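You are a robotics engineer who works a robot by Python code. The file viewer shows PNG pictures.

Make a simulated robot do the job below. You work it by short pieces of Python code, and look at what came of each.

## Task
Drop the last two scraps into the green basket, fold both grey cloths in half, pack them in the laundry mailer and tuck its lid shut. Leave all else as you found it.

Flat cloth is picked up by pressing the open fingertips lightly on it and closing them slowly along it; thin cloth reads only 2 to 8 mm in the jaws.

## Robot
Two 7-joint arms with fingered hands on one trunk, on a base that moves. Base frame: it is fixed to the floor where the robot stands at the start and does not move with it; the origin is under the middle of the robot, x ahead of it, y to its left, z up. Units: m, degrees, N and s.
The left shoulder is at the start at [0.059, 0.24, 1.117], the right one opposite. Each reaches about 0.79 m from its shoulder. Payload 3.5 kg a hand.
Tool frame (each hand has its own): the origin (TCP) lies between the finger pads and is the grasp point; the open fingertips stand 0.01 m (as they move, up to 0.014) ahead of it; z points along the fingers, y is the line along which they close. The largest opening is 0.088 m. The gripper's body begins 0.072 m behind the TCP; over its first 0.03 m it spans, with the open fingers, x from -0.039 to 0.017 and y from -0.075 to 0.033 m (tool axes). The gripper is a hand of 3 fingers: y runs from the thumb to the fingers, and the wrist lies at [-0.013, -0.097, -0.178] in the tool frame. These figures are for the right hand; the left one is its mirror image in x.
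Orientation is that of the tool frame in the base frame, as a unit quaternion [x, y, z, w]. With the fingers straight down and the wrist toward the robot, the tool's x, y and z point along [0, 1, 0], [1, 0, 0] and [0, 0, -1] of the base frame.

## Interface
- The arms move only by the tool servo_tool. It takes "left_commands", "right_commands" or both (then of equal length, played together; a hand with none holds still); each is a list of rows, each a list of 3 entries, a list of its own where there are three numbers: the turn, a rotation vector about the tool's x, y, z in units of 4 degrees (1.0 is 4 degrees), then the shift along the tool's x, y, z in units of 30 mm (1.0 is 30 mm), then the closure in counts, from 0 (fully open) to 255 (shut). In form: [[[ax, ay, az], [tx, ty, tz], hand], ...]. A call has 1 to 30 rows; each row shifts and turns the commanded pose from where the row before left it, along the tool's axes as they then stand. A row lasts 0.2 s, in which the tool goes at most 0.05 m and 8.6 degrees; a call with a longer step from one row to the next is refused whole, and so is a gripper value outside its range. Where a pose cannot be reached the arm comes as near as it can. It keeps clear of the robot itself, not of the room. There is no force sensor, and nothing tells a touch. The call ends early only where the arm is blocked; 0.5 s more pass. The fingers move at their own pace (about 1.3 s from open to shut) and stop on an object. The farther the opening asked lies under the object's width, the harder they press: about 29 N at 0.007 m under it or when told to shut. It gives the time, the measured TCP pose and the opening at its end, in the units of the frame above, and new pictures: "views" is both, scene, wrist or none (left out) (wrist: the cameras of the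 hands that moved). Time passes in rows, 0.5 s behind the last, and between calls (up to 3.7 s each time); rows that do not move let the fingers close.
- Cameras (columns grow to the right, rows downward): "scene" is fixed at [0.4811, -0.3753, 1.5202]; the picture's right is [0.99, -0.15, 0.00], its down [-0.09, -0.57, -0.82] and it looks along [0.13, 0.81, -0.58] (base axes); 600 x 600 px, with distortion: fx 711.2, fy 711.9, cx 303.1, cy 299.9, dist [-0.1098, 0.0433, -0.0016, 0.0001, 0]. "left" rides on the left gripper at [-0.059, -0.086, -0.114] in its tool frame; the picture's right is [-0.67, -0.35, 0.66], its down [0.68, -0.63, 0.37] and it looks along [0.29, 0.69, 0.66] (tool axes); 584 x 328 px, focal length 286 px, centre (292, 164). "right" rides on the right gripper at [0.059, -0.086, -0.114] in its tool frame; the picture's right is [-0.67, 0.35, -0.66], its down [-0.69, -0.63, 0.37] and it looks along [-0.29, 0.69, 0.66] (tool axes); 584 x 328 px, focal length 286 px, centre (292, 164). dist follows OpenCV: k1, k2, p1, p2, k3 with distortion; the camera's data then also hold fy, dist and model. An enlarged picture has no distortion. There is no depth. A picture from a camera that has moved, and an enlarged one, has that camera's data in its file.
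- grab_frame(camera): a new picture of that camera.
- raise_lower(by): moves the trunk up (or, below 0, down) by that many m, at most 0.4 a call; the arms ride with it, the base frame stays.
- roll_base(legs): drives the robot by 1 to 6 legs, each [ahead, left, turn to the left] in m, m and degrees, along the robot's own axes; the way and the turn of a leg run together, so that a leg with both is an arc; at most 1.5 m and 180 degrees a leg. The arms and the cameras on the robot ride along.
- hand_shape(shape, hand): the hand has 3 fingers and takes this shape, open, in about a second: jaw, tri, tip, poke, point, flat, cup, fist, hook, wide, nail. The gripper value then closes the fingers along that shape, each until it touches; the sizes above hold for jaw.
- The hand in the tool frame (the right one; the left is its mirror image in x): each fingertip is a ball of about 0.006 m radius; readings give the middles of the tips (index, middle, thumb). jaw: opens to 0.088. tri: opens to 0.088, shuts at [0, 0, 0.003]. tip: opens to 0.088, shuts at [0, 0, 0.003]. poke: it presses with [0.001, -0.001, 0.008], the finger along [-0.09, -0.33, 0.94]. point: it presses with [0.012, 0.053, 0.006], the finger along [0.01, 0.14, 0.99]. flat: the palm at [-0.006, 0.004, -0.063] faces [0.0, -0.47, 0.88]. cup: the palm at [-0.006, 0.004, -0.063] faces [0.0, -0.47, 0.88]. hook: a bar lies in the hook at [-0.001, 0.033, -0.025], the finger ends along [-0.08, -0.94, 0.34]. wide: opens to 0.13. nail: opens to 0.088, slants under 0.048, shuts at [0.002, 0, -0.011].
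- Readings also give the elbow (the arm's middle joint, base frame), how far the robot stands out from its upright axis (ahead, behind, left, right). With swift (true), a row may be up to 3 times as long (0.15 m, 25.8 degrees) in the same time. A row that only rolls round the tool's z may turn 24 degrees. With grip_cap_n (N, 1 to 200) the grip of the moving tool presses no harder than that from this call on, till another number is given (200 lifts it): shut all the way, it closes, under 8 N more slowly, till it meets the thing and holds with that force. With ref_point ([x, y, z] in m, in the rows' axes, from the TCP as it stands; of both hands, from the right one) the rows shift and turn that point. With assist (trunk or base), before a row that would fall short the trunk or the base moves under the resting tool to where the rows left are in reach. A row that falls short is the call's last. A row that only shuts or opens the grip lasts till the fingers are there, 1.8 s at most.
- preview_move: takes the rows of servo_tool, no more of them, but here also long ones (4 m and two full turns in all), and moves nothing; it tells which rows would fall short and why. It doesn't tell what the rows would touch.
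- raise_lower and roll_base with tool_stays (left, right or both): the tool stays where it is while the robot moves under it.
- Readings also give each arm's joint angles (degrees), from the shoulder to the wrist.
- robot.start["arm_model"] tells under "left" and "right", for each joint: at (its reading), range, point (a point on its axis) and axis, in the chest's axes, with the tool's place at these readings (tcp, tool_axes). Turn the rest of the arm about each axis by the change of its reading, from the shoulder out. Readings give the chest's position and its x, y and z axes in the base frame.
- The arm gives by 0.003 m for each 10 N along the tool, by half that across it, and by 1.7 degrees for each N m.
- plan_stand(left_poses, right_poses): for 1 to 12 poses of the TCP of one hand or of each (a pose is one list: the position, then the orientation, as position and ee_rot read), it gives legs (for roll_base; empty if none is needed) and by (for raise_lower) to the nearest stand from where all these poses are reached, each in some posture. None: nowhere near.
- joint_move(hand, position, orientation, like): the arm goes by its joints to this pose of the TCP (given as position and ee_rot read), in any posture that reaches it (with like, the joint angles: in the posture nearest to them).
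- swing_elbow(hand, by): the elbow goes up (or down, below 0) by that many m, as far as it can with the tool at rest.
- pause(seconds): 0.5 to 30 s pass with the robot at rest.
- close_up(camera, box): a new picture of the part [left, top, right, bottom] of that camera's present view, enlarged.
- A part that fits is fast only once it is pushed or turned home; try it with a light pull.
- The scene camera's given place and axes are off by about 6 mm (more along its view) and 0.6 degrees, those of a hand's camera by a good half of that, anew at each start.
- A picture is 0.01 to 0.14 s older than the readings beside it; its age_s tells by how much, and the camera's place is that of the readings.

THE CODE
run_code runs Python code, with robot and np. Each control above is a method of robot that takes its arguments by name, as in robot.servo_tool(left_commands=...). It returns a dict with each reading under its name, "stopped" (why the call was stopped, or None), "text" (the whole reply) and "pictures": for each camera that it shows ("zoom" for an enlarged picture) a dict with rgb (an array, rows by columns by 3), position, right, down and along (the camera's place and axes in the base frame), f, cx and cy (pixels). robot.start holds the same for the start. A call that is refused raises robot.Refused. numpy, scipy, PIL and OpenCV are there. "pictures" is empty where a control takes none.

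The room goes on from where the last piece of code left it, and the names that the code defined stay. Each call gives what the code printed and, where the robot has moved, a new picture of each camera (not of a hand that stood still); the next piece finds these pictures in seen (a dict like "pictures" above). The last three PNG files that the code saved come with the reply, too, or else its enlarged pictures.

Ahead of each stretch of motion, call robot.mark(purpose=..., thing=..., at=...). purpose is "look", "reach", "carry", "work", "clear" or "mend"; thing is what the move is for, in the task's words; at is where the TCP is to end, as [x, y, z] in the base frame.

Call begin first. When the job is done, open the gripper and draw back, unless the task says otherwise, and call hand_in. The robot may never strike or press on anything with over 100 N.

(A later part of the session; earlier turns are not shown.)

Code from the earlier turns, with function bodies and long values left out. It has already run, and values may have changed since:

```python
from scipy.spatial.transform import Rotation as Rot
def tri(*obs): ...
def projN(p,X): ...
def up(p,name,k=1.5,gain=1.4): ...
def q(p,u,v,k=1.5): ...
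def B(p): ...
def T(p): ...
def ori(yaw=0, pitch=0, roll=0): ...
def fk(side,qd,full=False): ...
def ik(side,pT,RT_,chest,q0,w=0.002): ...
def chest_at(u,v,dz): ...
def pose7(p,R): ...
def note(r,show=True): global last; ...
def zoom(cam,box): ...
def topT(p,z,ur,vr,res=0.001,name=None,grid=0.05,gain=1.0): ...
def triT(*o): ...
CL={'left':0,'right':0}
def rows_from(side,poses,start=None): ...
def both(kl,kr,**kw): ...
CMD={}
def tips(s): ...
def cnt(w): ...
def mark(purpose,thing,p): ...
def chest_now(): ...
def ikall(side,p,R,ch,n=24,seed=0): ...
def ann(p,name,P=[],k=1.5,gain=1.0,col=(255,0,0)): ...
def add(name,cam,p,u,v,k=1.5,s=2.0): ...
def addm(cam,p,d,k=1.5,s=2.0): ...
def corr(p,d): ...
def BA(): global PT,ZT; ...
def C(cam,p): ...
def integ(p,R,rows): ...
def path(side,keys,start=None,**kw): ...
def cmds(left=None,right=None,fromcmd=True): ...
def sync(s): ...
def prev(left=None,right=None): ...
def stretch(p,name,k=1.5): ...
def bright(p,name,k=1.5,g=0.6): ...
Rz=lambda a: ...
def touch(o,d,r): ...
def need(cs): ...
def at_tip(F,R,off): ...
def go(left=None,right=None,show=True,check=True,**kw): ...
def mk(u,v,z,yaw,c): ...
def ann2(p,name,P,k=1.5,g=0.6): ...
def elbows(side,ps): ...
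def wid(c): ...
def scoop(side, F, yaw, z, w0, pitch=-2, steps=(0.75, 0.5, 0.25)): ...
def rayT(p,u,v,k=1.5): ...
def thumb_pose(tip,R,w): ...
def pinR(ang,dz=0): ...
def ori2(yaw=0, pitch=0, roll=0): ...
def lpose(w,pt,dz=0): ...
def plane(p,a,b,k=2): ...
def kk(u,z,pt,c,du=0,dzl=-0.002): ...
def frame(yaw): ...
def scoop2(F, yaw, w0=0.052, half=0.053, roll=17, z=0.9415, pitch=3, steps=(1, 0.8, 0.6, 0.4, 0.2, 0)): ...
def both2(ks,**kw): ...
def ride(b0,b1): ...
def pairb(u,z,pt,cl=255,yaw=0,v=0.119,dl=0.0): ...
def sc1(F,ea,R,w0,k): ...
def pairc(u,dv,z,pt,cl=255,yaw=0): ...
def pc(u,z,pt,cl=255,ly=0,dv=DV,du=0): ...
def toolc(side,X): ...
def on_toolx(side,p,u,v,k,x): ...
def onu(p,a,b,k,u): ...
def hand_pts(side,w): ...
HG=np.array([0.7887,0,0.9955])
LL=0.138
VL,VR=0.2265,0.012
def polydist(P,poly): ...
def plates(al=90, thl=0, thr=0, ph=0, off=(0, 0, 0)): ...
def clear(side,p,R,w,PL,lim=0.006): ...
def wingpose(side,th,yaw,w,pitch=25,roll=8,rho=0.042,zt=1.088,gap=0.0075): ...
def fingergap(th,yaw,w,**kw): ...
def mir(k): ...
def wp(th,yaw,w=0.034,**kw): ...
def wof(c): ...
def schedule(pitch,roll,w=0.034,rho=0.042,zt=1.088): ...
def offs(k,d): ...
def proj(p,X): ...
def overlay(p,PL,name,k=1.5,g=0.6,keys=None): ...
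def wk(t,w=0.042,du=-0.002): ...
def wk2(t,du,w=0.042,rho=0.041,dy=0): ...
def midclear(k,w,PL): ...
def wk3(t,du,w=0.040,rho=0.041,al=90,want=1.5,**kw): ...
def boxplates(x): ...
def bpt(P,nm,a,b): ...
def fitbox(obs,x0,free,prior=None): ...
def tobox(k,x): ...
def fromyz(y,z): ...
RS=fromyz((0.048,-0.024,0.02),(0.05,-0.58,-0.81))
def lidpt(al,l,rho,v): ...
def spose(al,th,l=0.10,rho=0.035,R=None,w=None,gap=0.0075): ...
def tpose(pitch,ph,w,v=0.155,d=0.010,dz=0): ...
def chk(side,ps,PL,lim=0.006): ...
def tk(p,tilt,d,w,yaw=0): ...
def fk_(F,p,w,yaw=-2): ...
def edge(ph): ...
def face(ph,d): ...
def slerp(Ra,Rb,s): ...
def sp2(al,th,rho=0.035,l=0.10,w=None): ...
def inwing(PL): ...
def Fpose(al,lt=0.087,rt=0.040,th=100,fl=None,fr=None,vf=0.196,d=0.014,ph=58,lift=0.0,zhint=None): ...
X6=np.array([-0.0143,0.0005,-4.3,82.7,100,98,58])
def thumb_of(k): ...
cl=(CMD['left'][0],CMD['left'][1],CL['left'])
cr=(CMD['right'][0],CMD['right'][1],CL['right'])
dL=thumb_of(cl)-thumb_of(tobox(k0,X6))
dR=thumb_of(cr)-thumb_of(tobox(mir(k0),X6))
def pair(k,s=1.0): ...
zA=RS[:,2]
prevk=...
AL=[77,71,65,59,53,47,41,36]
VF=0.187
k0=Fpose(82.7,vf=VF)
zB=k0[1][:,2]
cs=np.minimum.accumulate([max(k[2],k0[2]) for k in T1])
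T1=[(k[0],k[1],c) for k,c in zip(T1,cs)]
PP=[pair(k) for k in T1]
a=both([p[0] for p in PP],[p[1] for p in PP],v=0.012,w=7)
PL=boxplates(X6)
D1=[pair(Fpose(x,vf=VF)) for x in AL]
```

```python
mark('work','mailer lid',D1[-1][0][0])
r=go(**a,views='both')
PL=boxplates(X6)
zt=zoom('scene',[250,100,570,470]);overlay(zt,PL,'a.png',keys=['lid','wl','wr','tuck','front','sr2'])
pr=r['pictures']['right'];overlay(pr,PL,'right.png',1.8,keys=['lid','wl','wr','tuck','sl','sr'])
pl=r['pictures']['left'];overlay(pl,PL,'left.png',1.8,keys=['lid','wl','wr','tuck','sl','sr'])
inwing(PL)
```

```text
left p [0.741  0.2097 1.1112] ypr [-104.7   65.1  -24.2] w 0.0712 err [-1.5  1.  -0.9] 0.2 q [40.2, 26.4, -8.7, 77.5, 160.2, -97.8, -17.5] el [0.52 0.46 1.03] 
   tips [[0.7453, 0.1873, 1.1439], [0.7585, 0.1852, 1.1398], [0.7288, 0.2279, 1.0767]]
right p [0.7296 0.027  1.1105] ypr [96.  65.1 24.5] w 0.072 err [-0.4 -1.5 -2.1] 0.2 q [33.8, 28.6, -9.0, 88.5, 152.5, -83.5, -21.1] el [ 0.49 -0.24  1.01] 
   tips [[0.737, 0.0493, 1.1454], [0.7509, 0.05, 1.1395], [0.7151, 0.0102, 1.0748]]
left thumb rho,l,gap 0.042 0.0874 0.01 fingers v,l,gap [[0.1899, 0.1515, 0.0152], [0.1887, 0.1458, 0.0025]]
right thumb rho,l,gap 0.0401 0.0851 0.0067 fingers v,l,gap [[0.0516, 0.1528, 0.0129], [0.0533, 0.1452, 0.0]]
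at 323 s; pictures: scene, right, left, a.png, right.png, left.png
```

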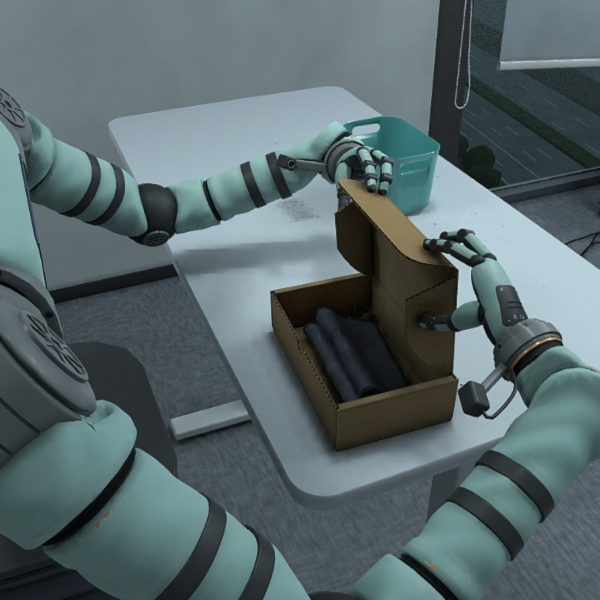

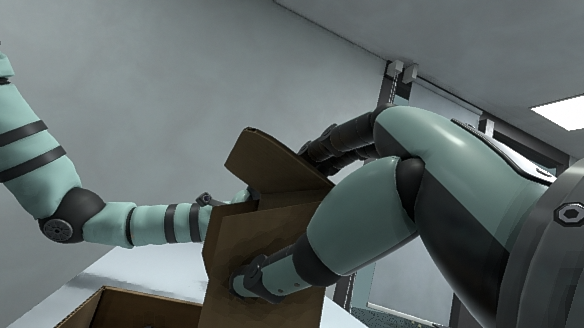

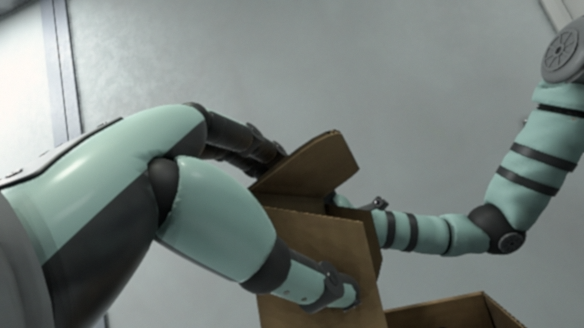

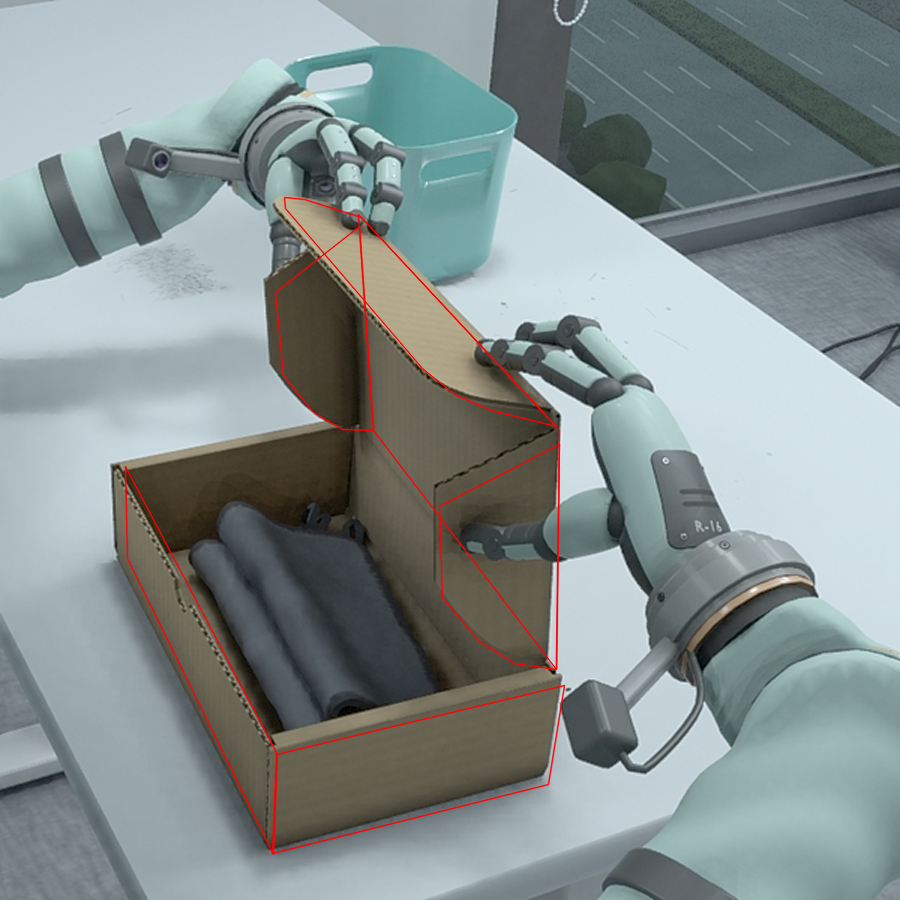

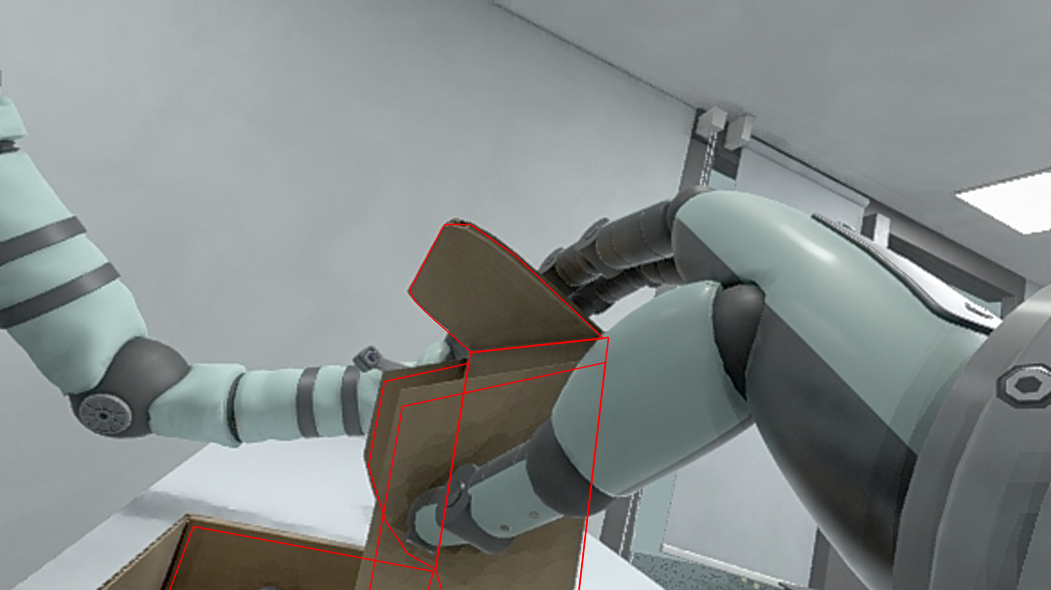

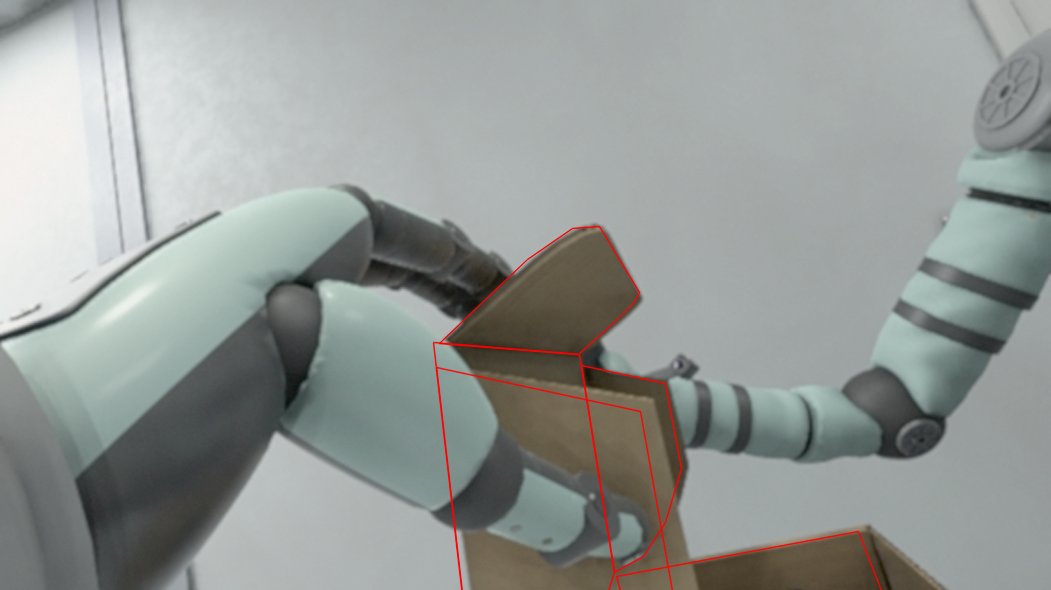

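```python
obs=[(pl,654,400,1.8,'wl',0.053,0.1115),(pl,672,382,1.8,'wr',0.053,0.1115),(pl,686,465,1.8,'wr',0.053,0.06),(pl,582,355,1.8,'lid',VR,LL),(pl,868,526,1.8,'front',0.003,0.065),
(pr,388,396,1.8,'wr',0.053,0.1115),(pr,380,373,1.8,'wl',0.053,0.1115),(pr,364,457,1.8,'wl',0.053,0.06),(pr,470,352,1.8,'lid',VL,LL),(pr,188,516,1.8,'front',0.24,0.065),
(zt,113,466,1.5,'front',0.24,0.065),(zt,272,745,1.5,'front',0.003,0.065),(zt,272,848,1.5,'front',0.003,0),(zt,359,427,1.5,'lid',VL,0),(zt,266,281,1.5,'wl',0.053,0.1115),(zt,270,362,1.5,'wl',0.053,0.06),(zt,435,485,1.5,'wr',0.053,0.1115),(zt,436,580,1.5,'wr',0.053,0.06),(zt,559,412,1.5,'lid',VR,LL)]
X7=fitbox(obs,X6,[0,1,2,3,4,5]);X7h=fitbox(obs[:10],X6,[0,1,2,3,4,5])
PL=boxplates(X7);inwing(PL)
z1=zoom('scene',[400,200,500,300]);bright(z1,'a.png',1.5,0.6);z2=zoom('scene',[330,150,420,240]);bright(z2,'left.png',1.5,0.6)
z3=zoom('scene',[360,320,480,440]);bright(z3,'right.png',1.5,0.5)
```

```text
x [-0.0192, 0.0052, -3.7655, 84.9368, 94.6768, 101.6018, 58.0] 
res mm [[-2.4, 0.4], [-5.7, -1.4], [-2.1, 0.5], [-4.3, -0.7], [-3.1, -0.6], [4.6, -0.2], [0.6, 1.8], [-1.2, 0.5], [-1.8, -0.5], [1.4, -0.1], [-0.7, -2.0], [-2.8, 1.4], [-4.6, 1.0], [0.1, 0.2], [-1.2, -0.0], [-0.5, 1.3], [-1.2, 2.5], [-1.8, 1.3], [-1.2, 4.4]]
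x [-0.0208, 0.003, -4.5914, 84.6087, 90.1682, 100.4283, 58.0] 
res mm [[-1.6, 0.7], [-1.9, -2.2], [1.4, -0.6], [-0.1, -1.6], [-0.1, -1.6], [0.9, -0.6], [-0.3, 2.0], [-1.7, 0.4], [-1.9, -0.7], [1.2, 0.3]]
left thumb rho,l,gap 0.0403 0.0851 0.0013 fingers v,l,gap [[0.1852, 0.1503, 0.0152], [0.1839, 0.1451, 0.0024]]
right thumb rho,l,gap 0.0378 0.0831 0.0135 fingers v,l,gap [[0.0469, 0.1517, 0.0143], [0.0485, 0.1447, 0.0011]]
at 323 s; pictures: a.png, left.png, right.png
```

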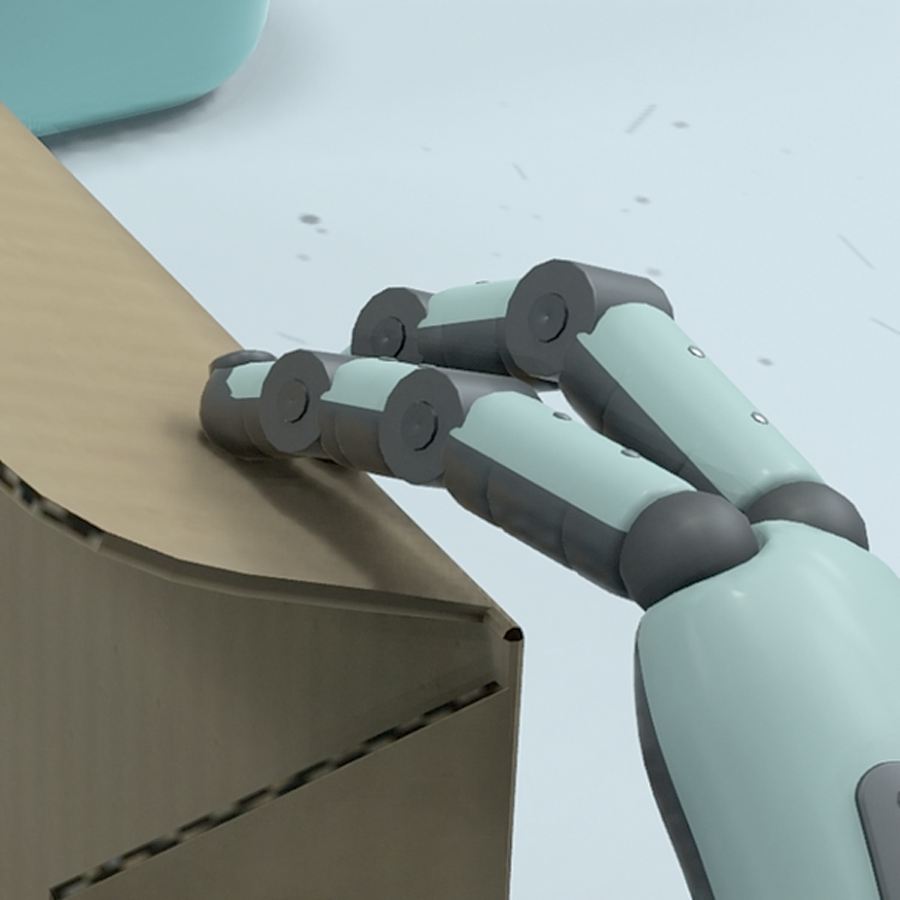

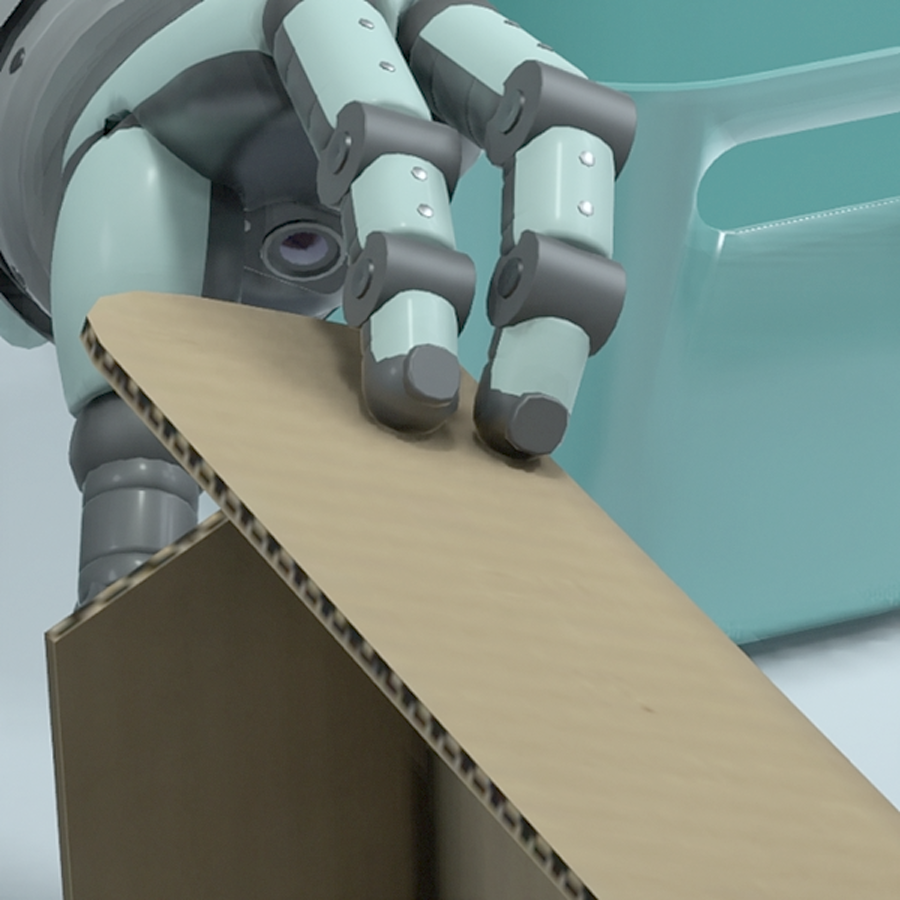

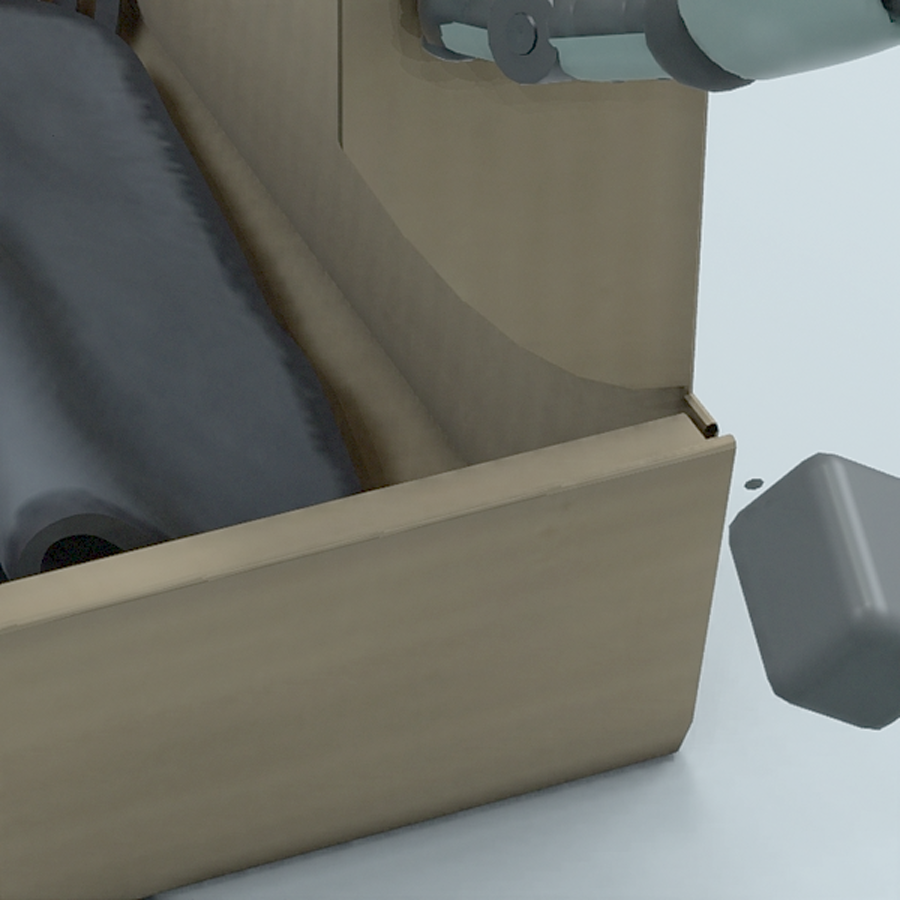

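```python
X7=np.array([-0.020,0.002,-4.1,84.8,98,98,58]);PL=boxplates(X7)
def hinge_of(X):
    P=boxplates(X);return P['lid'][0],P['lid'][1]
def about(k,o,ax,deg,d=(0,0,0)):
    Rm=Rot.from_rotvec(ax*np.radians(deg)).as_matrix();return (o+Rm@(k[0]-o)+np.array(d),Rm@k[1],k[2])
ho,hax=hinge_of(X7)
cl=(CMD['left'][0],CMD['left'][1],CL['left']);cr=(CMD['right'][0],CMD['right'][1],CL['right'])
bl=about(offs(cl,(0,-0.001,-0.0012)),thumb_of(cl),hax,-3);br=about(offs(cr,(0,0.0015,-0.0005)),thumb_of(cr),hax,-3)
def down(al): return about(bl,ho,hax,-(84.8-al)),about(br,ho,hax,-(84.8-al))
A1=[82,77,72,67,62];A2=[56,50,44,38]
print(prev([down(x)[0] for x in A1+A2],[down(x)[1] for x in A1+A2]))
for x in (62,38):
    P_=boxplates(np.r_[X7[:3],x,99,99,58]);print([clear(s,k[0],k[1],wof(k[2]),P_,0.012) for s,k in zip(('left','right'),down(x))])
r=go([down(x)[0] for x in A1],[down(x)[1] for x in A1],views='both')
PL=boxplates(np.r_[X7[:3],62,99,99,58])
zt=zoom('scene',[250,150,550,470]);overlay(zt,PL,'a.png',keys=['lid','wl','wr','tuck','front','sr2'])
pr=r['pictures']['right'];overlay(pr,PL,'right.png',1.8,keys=['lid','wl','wr','tuck','sl','sr'])
pl=r['pictures']['left'];overlay(pl,PL,'left.png',1.8,keys=['lid','wl','wr','tuck','sl','sr'])
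inwing(PL)
```

```text
True
[{'idx17-tuck': -3.3, 'mid17-lid': 2.0, 'mid17-tuck': -1.9, 'thb17-wl': -1.6}, {'idx17-tuck': -2.1, 'mid17-lid': 3.0, 'mid17-tuck': -0.7, 'thb17-wr': -2.5}]
[{'idx17-tuck': -3.3, 'mid17-lid': 2.0, 'mid17-tuck': -1.9, 'thb17-wl': -1.6}, {'idx17-tuck': -2.1, 'mid17-lid': 3.0, 'mid17-tuck': -0.7, 'thb17-wr': -2.5}]
left p [0.6976 0.2119 1.0894] ypr [-103.5   60.5    1.1] w 0.0678 err [-0.9  1.1  0.2] 0.1 q [32.6, 21.8, -1.6, 89.3, 156.1, -106.9, -31.2] el [0.49 0.45 0.99] 
   tips [[0.6869, 0.1917, 1.1194], [0.7016, 0.1891, 1.1219], [0.7005, 0.2279, 1.0541]]
right p [0.6871 0.0321 1.0897] ypr [94.8 60.7 -1. ] w 0.0664 err [ 1.6 -1.1 -0.6] 0.2 q [26.9, 25.4, -5.2, 99.3, 148.0, -89.5, -38.1] el [ 0.46 -0.24  0.98] 
   tips [[0.6798, 0.053, 1.1222], [0.694, 0.0546, 1.1228], [0.688, 0.0143, 1.0522]]
left thumb rho,l,gap 0.039 0.0874 0.0056 fingers v,l,gap [[0.1888, 0.1501, 0.0185], [0.1872, 0.1454, 0.0042]]
right thumb rho,l,gap 0.0374 0.0844 0.006 fingers v,l,gap [[0.0499, 0.1513, 0.0147], [0.0526, 0.1452, 0.002]]
at 325 s; pictures: scene, right, left, a.png, right.png, left.png
```

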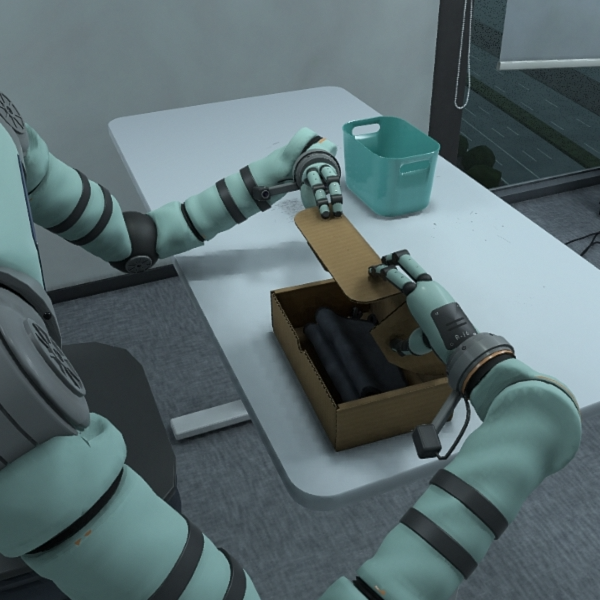

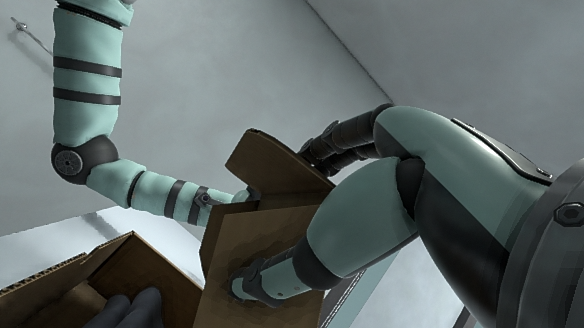

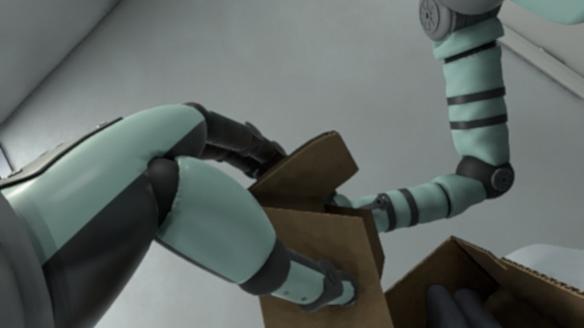

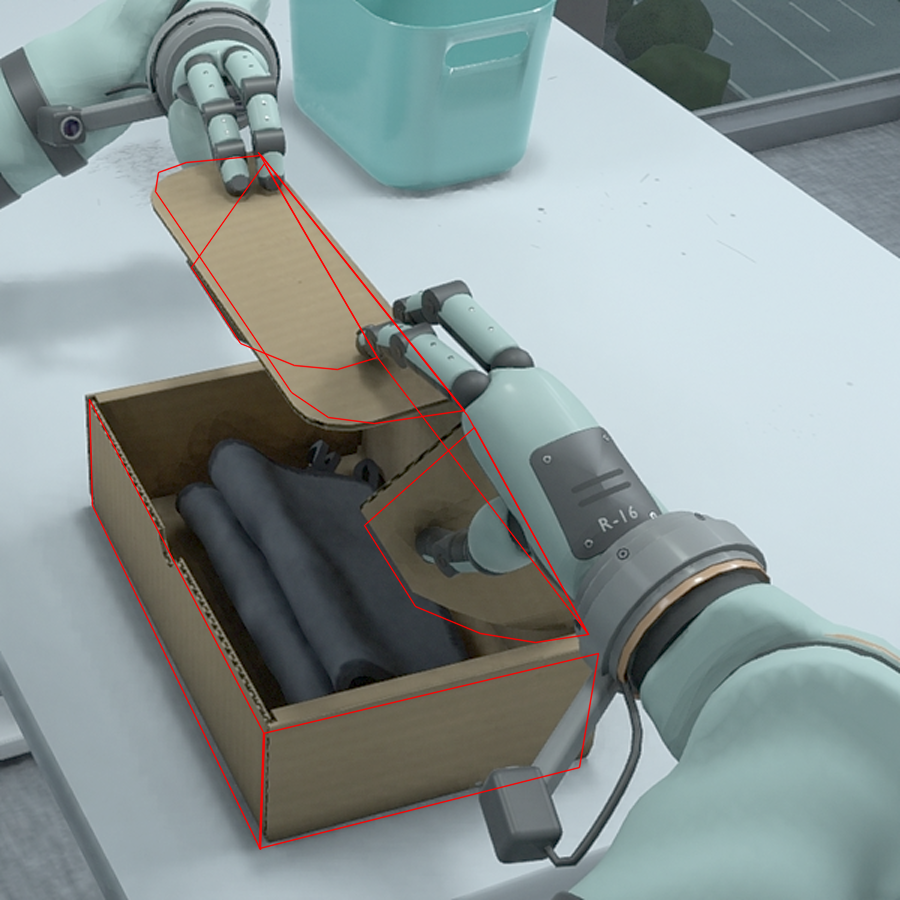

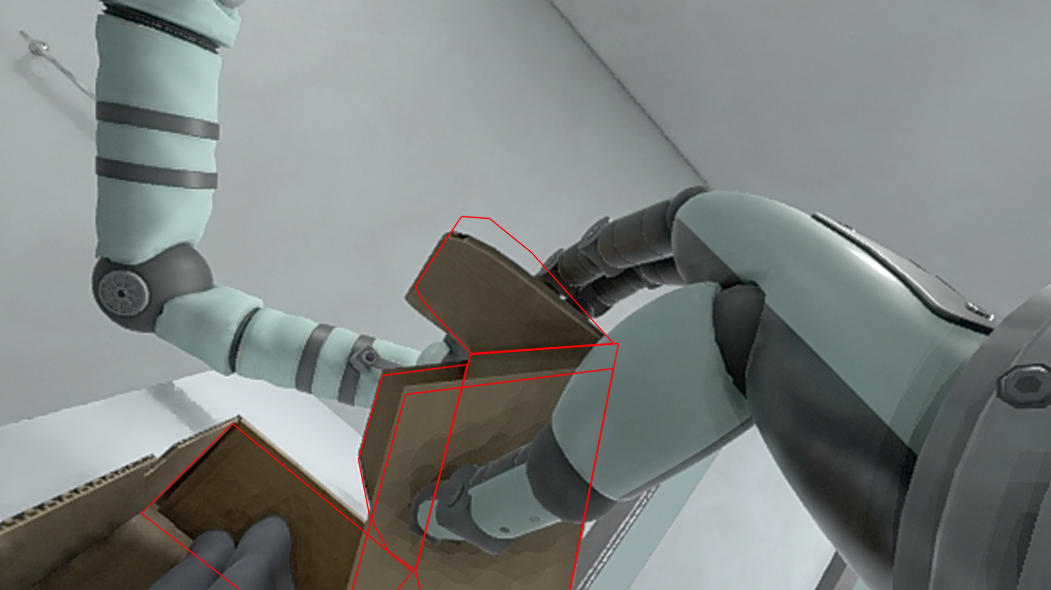

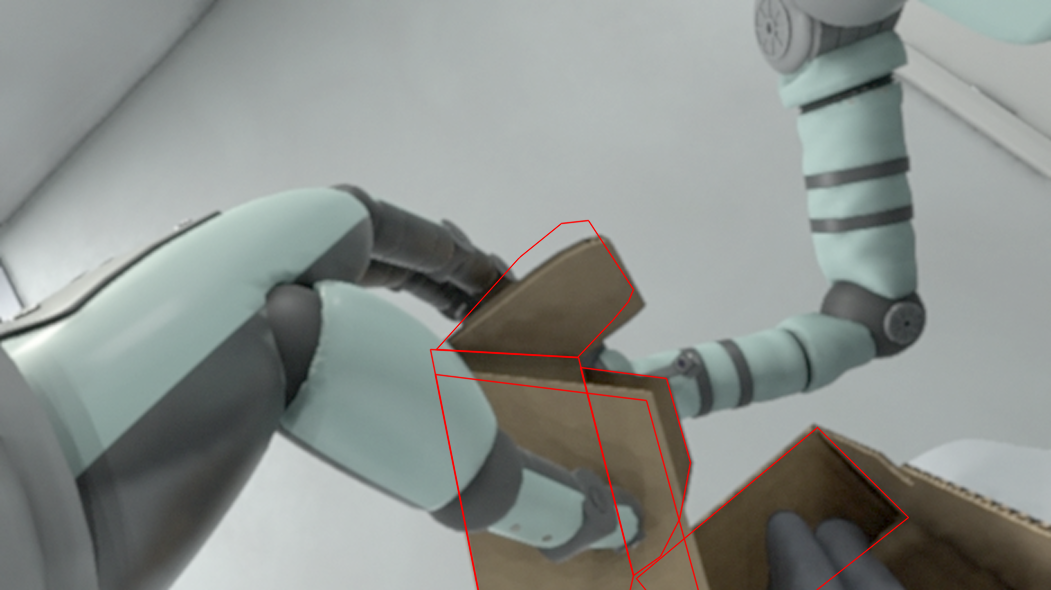

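```python
r=go([down(x)[0] for x in A2],[down(x)[1] for x in A2],views='both')
PL=boxplates(np.r_[X7[:3],38,99,99,62])
zt=zoom('scene',[230,170,530,470]);overlay(zt,PL,'a.png',keys=['lid','wl','wr','tuck','front','sr2'])
pr=r['pictures']['right'];overlay(pr,PL,'right.png',1.8,keys=['lid','wl','wr','tuck','sl','sr'])
pl=r['pictures']['left'];overlay(pl,PL,'left.png',1.8,keys=['lid','wl','wr','tuck','sl','sr'])
inwing(PL)
```

```text
left p [0.6655 0.2139 1.0504] ypr [-104.3   56.5   24.8] w 0.0668 err [-1.6  0.8  0.5] 0.2 q [24.9, 18.3, 1.3, 97.3, 154.1, -115.6, -48.8] el [0.45 0.44 0.97] 
   tips [[0.6427, 0.195, 1.0754], [0.6551, 0.1922, 1.0824], [0.6849, 0.2307, 1.0185]]
right p [0.6531 0.0337 1.0497] ypr [ 95.8  56.7 -24.7] w 0.0668 err [-0.6 -1.7 -1.2] 0.1 q [19.2, 21.6, -2.9, 106.2, 144.5, -97.9, -56.9] el [ 0.42 -0.22  0.96] 
   tips [[0.6332, 0.0555, 1.0757], [0.646, 0.0572, 1.082], [0.6702, 0.0148, 1.0185]]
left thumb rho,l,gap 0.0376 0.0864 0.007 fingers v,l,gap [[0.1889, 0.1525, 0.0178], [0.187, 0.1469, 0.0045]]
right thumb rho,l,gap 0.0372 0.0857 0.0068 fingers v,l,gap [[0.0491, 0.1523, 0.0172], [0.0518, 0.1462, 0.0045]]
at 326 s; pictures: scene, right, left, a.png, right.png, left.png
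```

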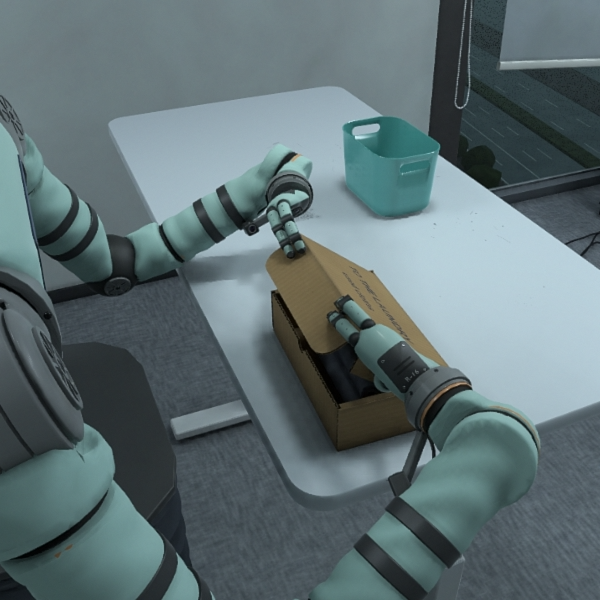

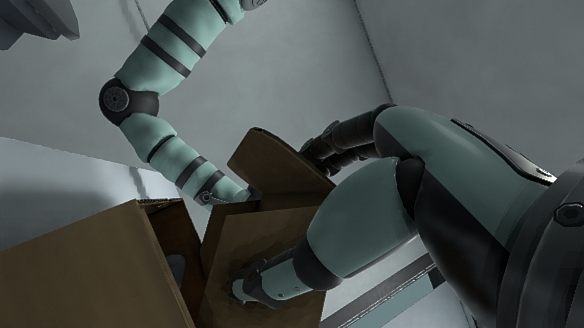

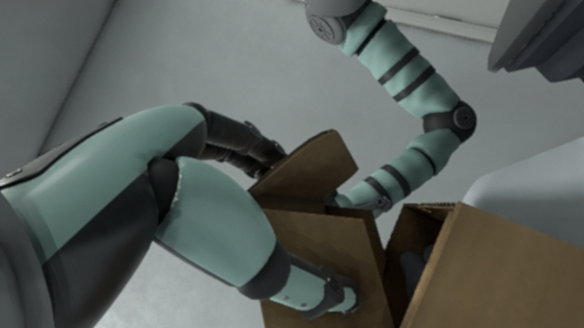

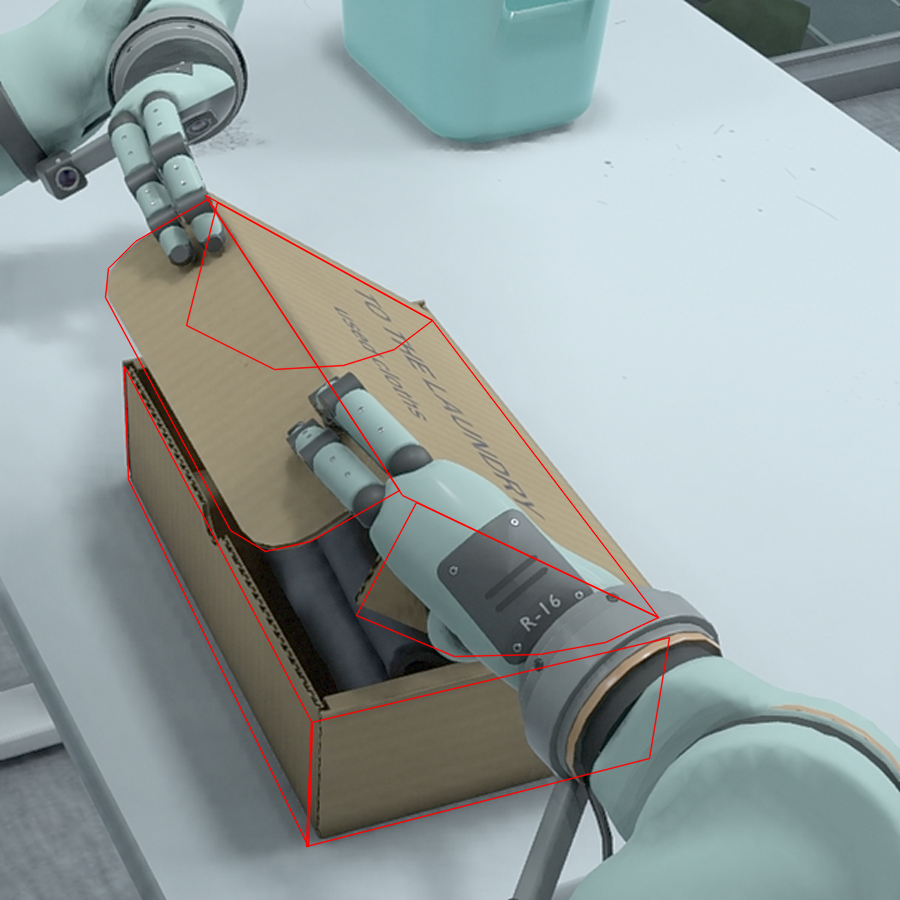

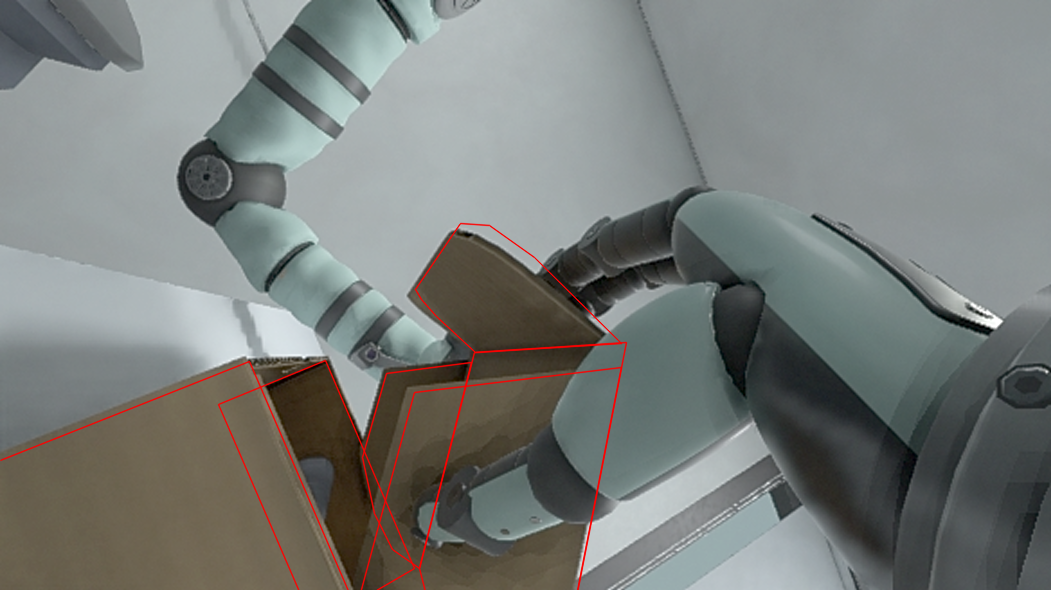

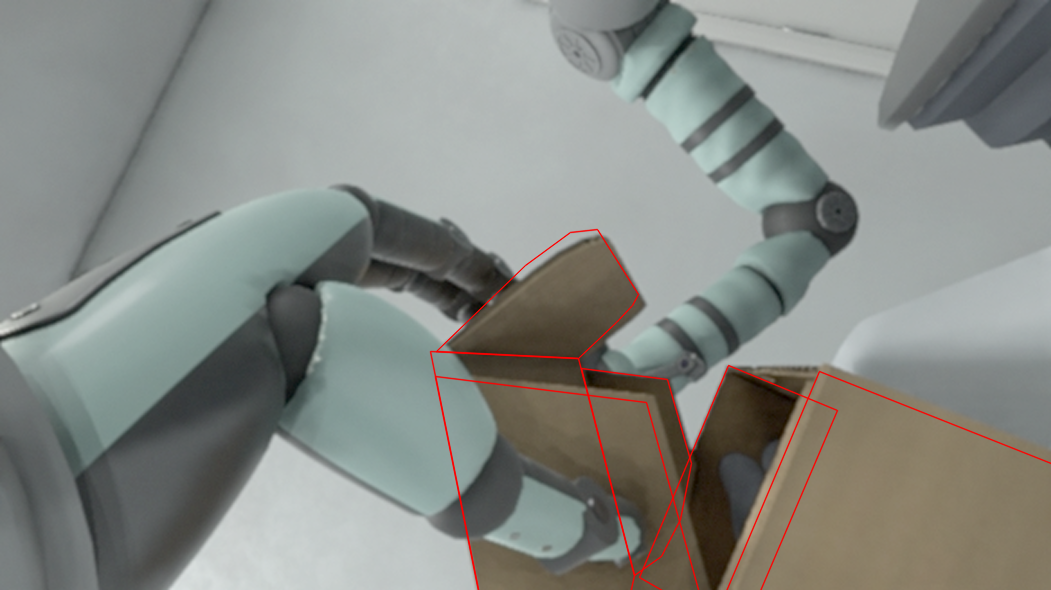

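```python
X8=np.array([-0.020,0.002,-4.1,38,89,89,61]);PL8=boxplates(X8)
def fing_of(k): return k[0]+k[1]@np.array([0,0.006+wof(k[2])/2,0.003])
cl=(CMD['left'][0],CMD['left'][1],CL['left']);cr=(CMD['right'][0],CMD['right'][1],CL['right'])
eu=np.array([np.cos(np.radians(-4.1)),np.sin(np.radians(-4.1)),0])
eL=[about(cl,fing_of(cl),eu,x) for x in (6,12)];eR=[about(cr,fing_of(cr),eu,-x) for x in (6,12)]
print([thumb_of(k).round(4) for k in eL+eR])
def tuckpt(al,ph,d,v,g=0.0075):
    f=np.radians(ph);return lidpt(al,LL+d*np.cos(f)+g*np.sin(f),d*np.sin(f)-g*np.cos(f),v)
WP2=0.056;YP=-14
def push(al,ph,d,pitch,v=0.105,w=WP2):
    R=ori(YP,pitch,0);return tobox((tuckpt(al,ph,d,v)-R@np.array([0,-0.007-w/2,0.003]),R,cnt(w)),X8)
k=push(38,61,0.041,0);print(k[0].round(4),clear('left',k[0],k[1],WP2,PL8,0.01))
R1=eL[-1][1];R2=k[1]
kl=[(eL[-1][0]+[-0.004,0.012,0.03],slerp(R1,R2,0.15),cnt(0.07)),(np.array([0.655,0.215,1.122]),slerp(R1,R2,0.5),cnt(0.064)),(np.array([0.652,0.14,1.118]),slerp(R1,R2,0.88),cnt(WP2)),offs(k,(0,0.003,0.014))]
pl_=eL+path('left',kl,start=eL[-1],v=0.02,w=7.5);pr_=eR+[eR[-1]]*(len(pl_)-2);print(len(pl_))
chk('left',pl_,PL8,0.008);chk('right',eR,PL8,0.008)
print(prev(pl_,pr_))
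```

```text
[array([0.6876, 0.2357, 1.0212]), array([0.688 , 0.2415, 1.0264]), array([0.6706, 0.0102, 1.0221]), array([0.6702, 0.0044, 1.0272])]
[0.6517 0.1017 1.0743] {'idx17-lid': 0.4, 'mid17-lid': 2.8, 'thb17-tuck': -0.0}
19
left 0 [0.667 0.216 1.052] {'idx17-tuck': -2.2, 'mid17-lid': 2.0, 'mid17-tuck': -1.7, 'thb17-wl': -1.9}
left 1 [0.668 0.219 1.055] {'idx17-tuck': -2.1, 'mid17-lid': 1.9, 'mid17-tuck': -1.9, 'thb17-wl': 4.0}
left 2 [0.667 0.222 1.063] {'idx17-tuck': 4.4, 'mid17-lid': 4.8, 'mid17-tuck': 4.2}
right 0 [0.653 0.032 1.053] {'idx17-tuck': -1.0, 'mid17-lid': 2.9, 'mid17-tuck': -0.4, 'thb17-wr': -2.7}
right 1 [0.653 0.03  1.056] {'idx17-tuck': -0.9, 'mid17-lid': 2.8, 'mid17-tuck': -0.6, 'thb17-wr': 3.2}
True
at 326 s; pictures: scene
```

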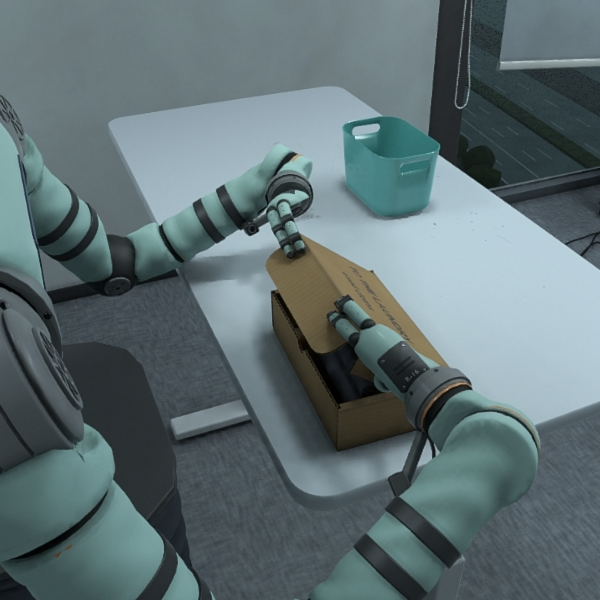

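```python
SP=[(38,61,0.041,0),(37,70,0.0405,5),(35.5,79,0.040,11),(34,88,0.0395,17),(32,97,0.039,23),(30,105,0.0385,28),(27,110,0.038,32),(23.5,111,0.038,34),(20,111,0.038,35)]
PK=[push(*s) for s in SP]
for s,k in zip(SP,PK):
    P_=boxplates(np.r_[X8[:3],s[0],89,89,s[1]]);tp=bpt(plates(s[0],89,89,s[1]),'tuck',0.1,0.057)-HG
    print(s,k[0].round(3),'tip',tp[[0,2]].round(4),clear('left',k[0],k[1],WP2,P_,0.015),(k[0]+k[1]@[0.013,-0.097,-0.178]).round(3))
RB=fromyz((0.1,0.69,0.72),(-0.35,0.70,-0.62));wB=wof(cr[2])
def bs(t,R=RB): return (np.array(t)-R@np.array([0,-0.007-wB/2,0.003]),R,cr[2])
tb=tobox((np.array([HG[0]+0.0015+0.0065+0.002,0.06,0.980]),np.eye(3),0),X8)[0];print(tb)
print(prev(pl_[::3]+[pl_[-1]]+PK,pr_[::3]+[pr_[-1]]+[bs(tb)]*len(PK)))
```

```text
(38, 61, 0.041, 0) [0.652 0.102 1.074] tip [-0.1612  0.0627] {'idx17-lid': 0.4, 'mid17-lid': 2.8, 'thb17-tuck': -0.0} [0.564 0.144 1.252]
(37, 70, 0.0405, 5) [0.653 0.102 1.069] tip [-0.158  0.052] {'idx17-lid': 0.9, 'mid17-lid': 3.3, 'thb17-tuck': -0.0} [0.55  0.149 1.238]
(35.5, 79, 0.04, 11) [0.653 0.102 1.063] tip [-0.1537  0.0409] {'idx17-lid': 2.5, 'mid17-lid': 4.8, 'thb17-tuck': 0.0} [0.535 0.154 1.219]
(34, 88, 0.0395, 17) [0.655 0.102 1.058] tip [-0.1479  0.0311] {'idx17-lid': 4.8, 'mid17-lid': 7.0, 'thb17-tuck': 0.0} [0.522 0.159 1.2  ]
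(32, 97, 0.039, 23) [0.657 0.102 1.053] tip [-0.1411  0.0215] {'idx17-lid': 7.5, 'mid17-lid': 9.6, 'thb17-tuck': -0.0} [0.51  0.164 1.179]
(30, 105, 0.0385, 28) [0.659 0.103 1.048] tip [-0.1343  0.0139] {'idx17-lid': 10.1, 'mid17-lid': 12.1, 'thb17-tuck': 0.0} [0.502 0.167 1.16 ]
(27, 110, 0.038, 32) [0.66  0.103 1.042] tip [-0.1299  0.0061] {'idx17-lid': 11.8, 'mid17-lid': 13.6, 'thb17-tuck': 0.0} [0.496 0.17  1.142]
(23.5, 111, 0.038, 34) [0.658 0.103 1.035] tip [-0.129  -0.0019] {'idx17-lid': 11.1, 'mid17-lid': 12.7, 'thb17-tuck': -0.0, 'thb17-front': 13.9} [0.491 0.171 1.128]
(20, 111, 0.038, 35) [0.657 0.103 1.027] tip [-0.1287 -0.0098] {'idx17-lid': 9.6, 'mid17-lid': 11.0, 'thb17-tuck': -0.0, 'thb17-front': 5.8} [0.488 0.172 1.117]
[0.7743 0.0563 0.98  ]
True
at 326 s; pictures: scene
```

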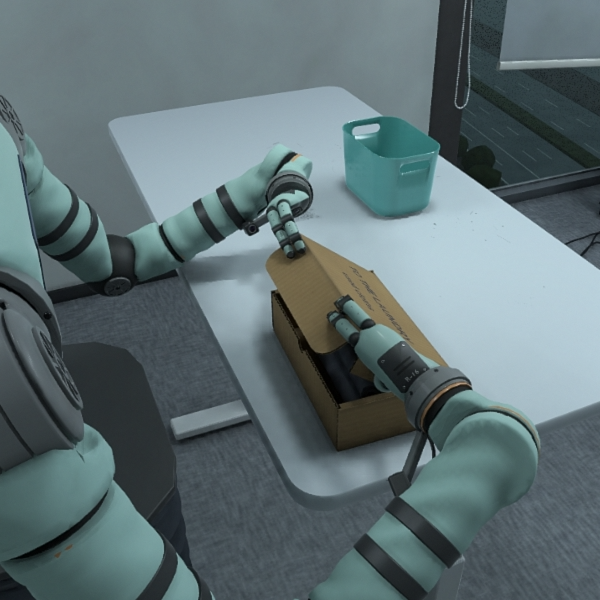

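```python
eL=[about(cl,fing_of(cl),eu,x) for x in (7,14)];eR=[about(cr,fing_of(cr),eu,-x) for x in (7,14)]
k=push(38,61,0.041,0);R1=eL[-1][1];R2=k[1]
kl=[(eL[-1][0]+[-0.004,0.012,0.03],slerp(R1,R2,0.15),cnt(0.069)),(np.array([0.655,0.215,1.122]),slerp(R1,R2,0.5),cnt(0.062)),(np.array([0.652,0.14,1.118]),slerp(R1,R2,0.88),cnt(WP2)),offs(k,(0,0.003,0.014)),offs(k,(0,0,0.002))]
pl_=eL+path('left',kl,start=eL[-1],v=0.02,w=7.5);pr_=eR+[eR[-1]]*(len(pl_)-2);print(len(pl_))
mark('reach','mailer lid tuck',k[0])
r=go(pl_,pr_,views='both')
zt=zoom('scene',[230,170,530,470]);overlay(zt,PL8,'a.png',keys=['lid','wl','wr','tuck','front','sr2'])
pr=r['pictures']['right'];overlay(pr,PL8,'right.png',1.8,keys=['lid','wl','wr','tuck','sl','sr','front'])
pl=r['pictures']['left'];overlay(pl,PL8,'left.png',1.8,keys=['lid','wl','wr','tuck','sl','sr','front'])
```

```text
19
left p [0.652  0.1006 1.0748] ypr [-18.    0.2   0.1] w 0.0558 err [ 0.3 -1.1 -1.5] 0.3 q [74.6, 29.5, -56.4, 126.6, 94.8, -131.7, 126.7] el [0.62 0.41 1.17] 
   tips [[0.6827, 0.0855, 1.0719], [0.687, 0.0985, 1.0719], [0.6193, 0.1117, 1.0721]]
right p [0.6534 0.0278 1.0543] ypr [101.6  41.9 -21.6] w 0.0693 err [ 0.2 -1.1 -2.8] 0.2 q [24.1, 28.6, -5.8, 111.2, 138.0, -97.8, -45.3] el [ 0.44 -0.25  0.98] 
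   tips [[0.6329, 0.057, 1.0756], [0.6456, 0.0598, 1.0809], [0.6701, 0.0009, 1.0266]]
at 331 s; pictures: scene, right, left, a.png, right.png, left.png
```

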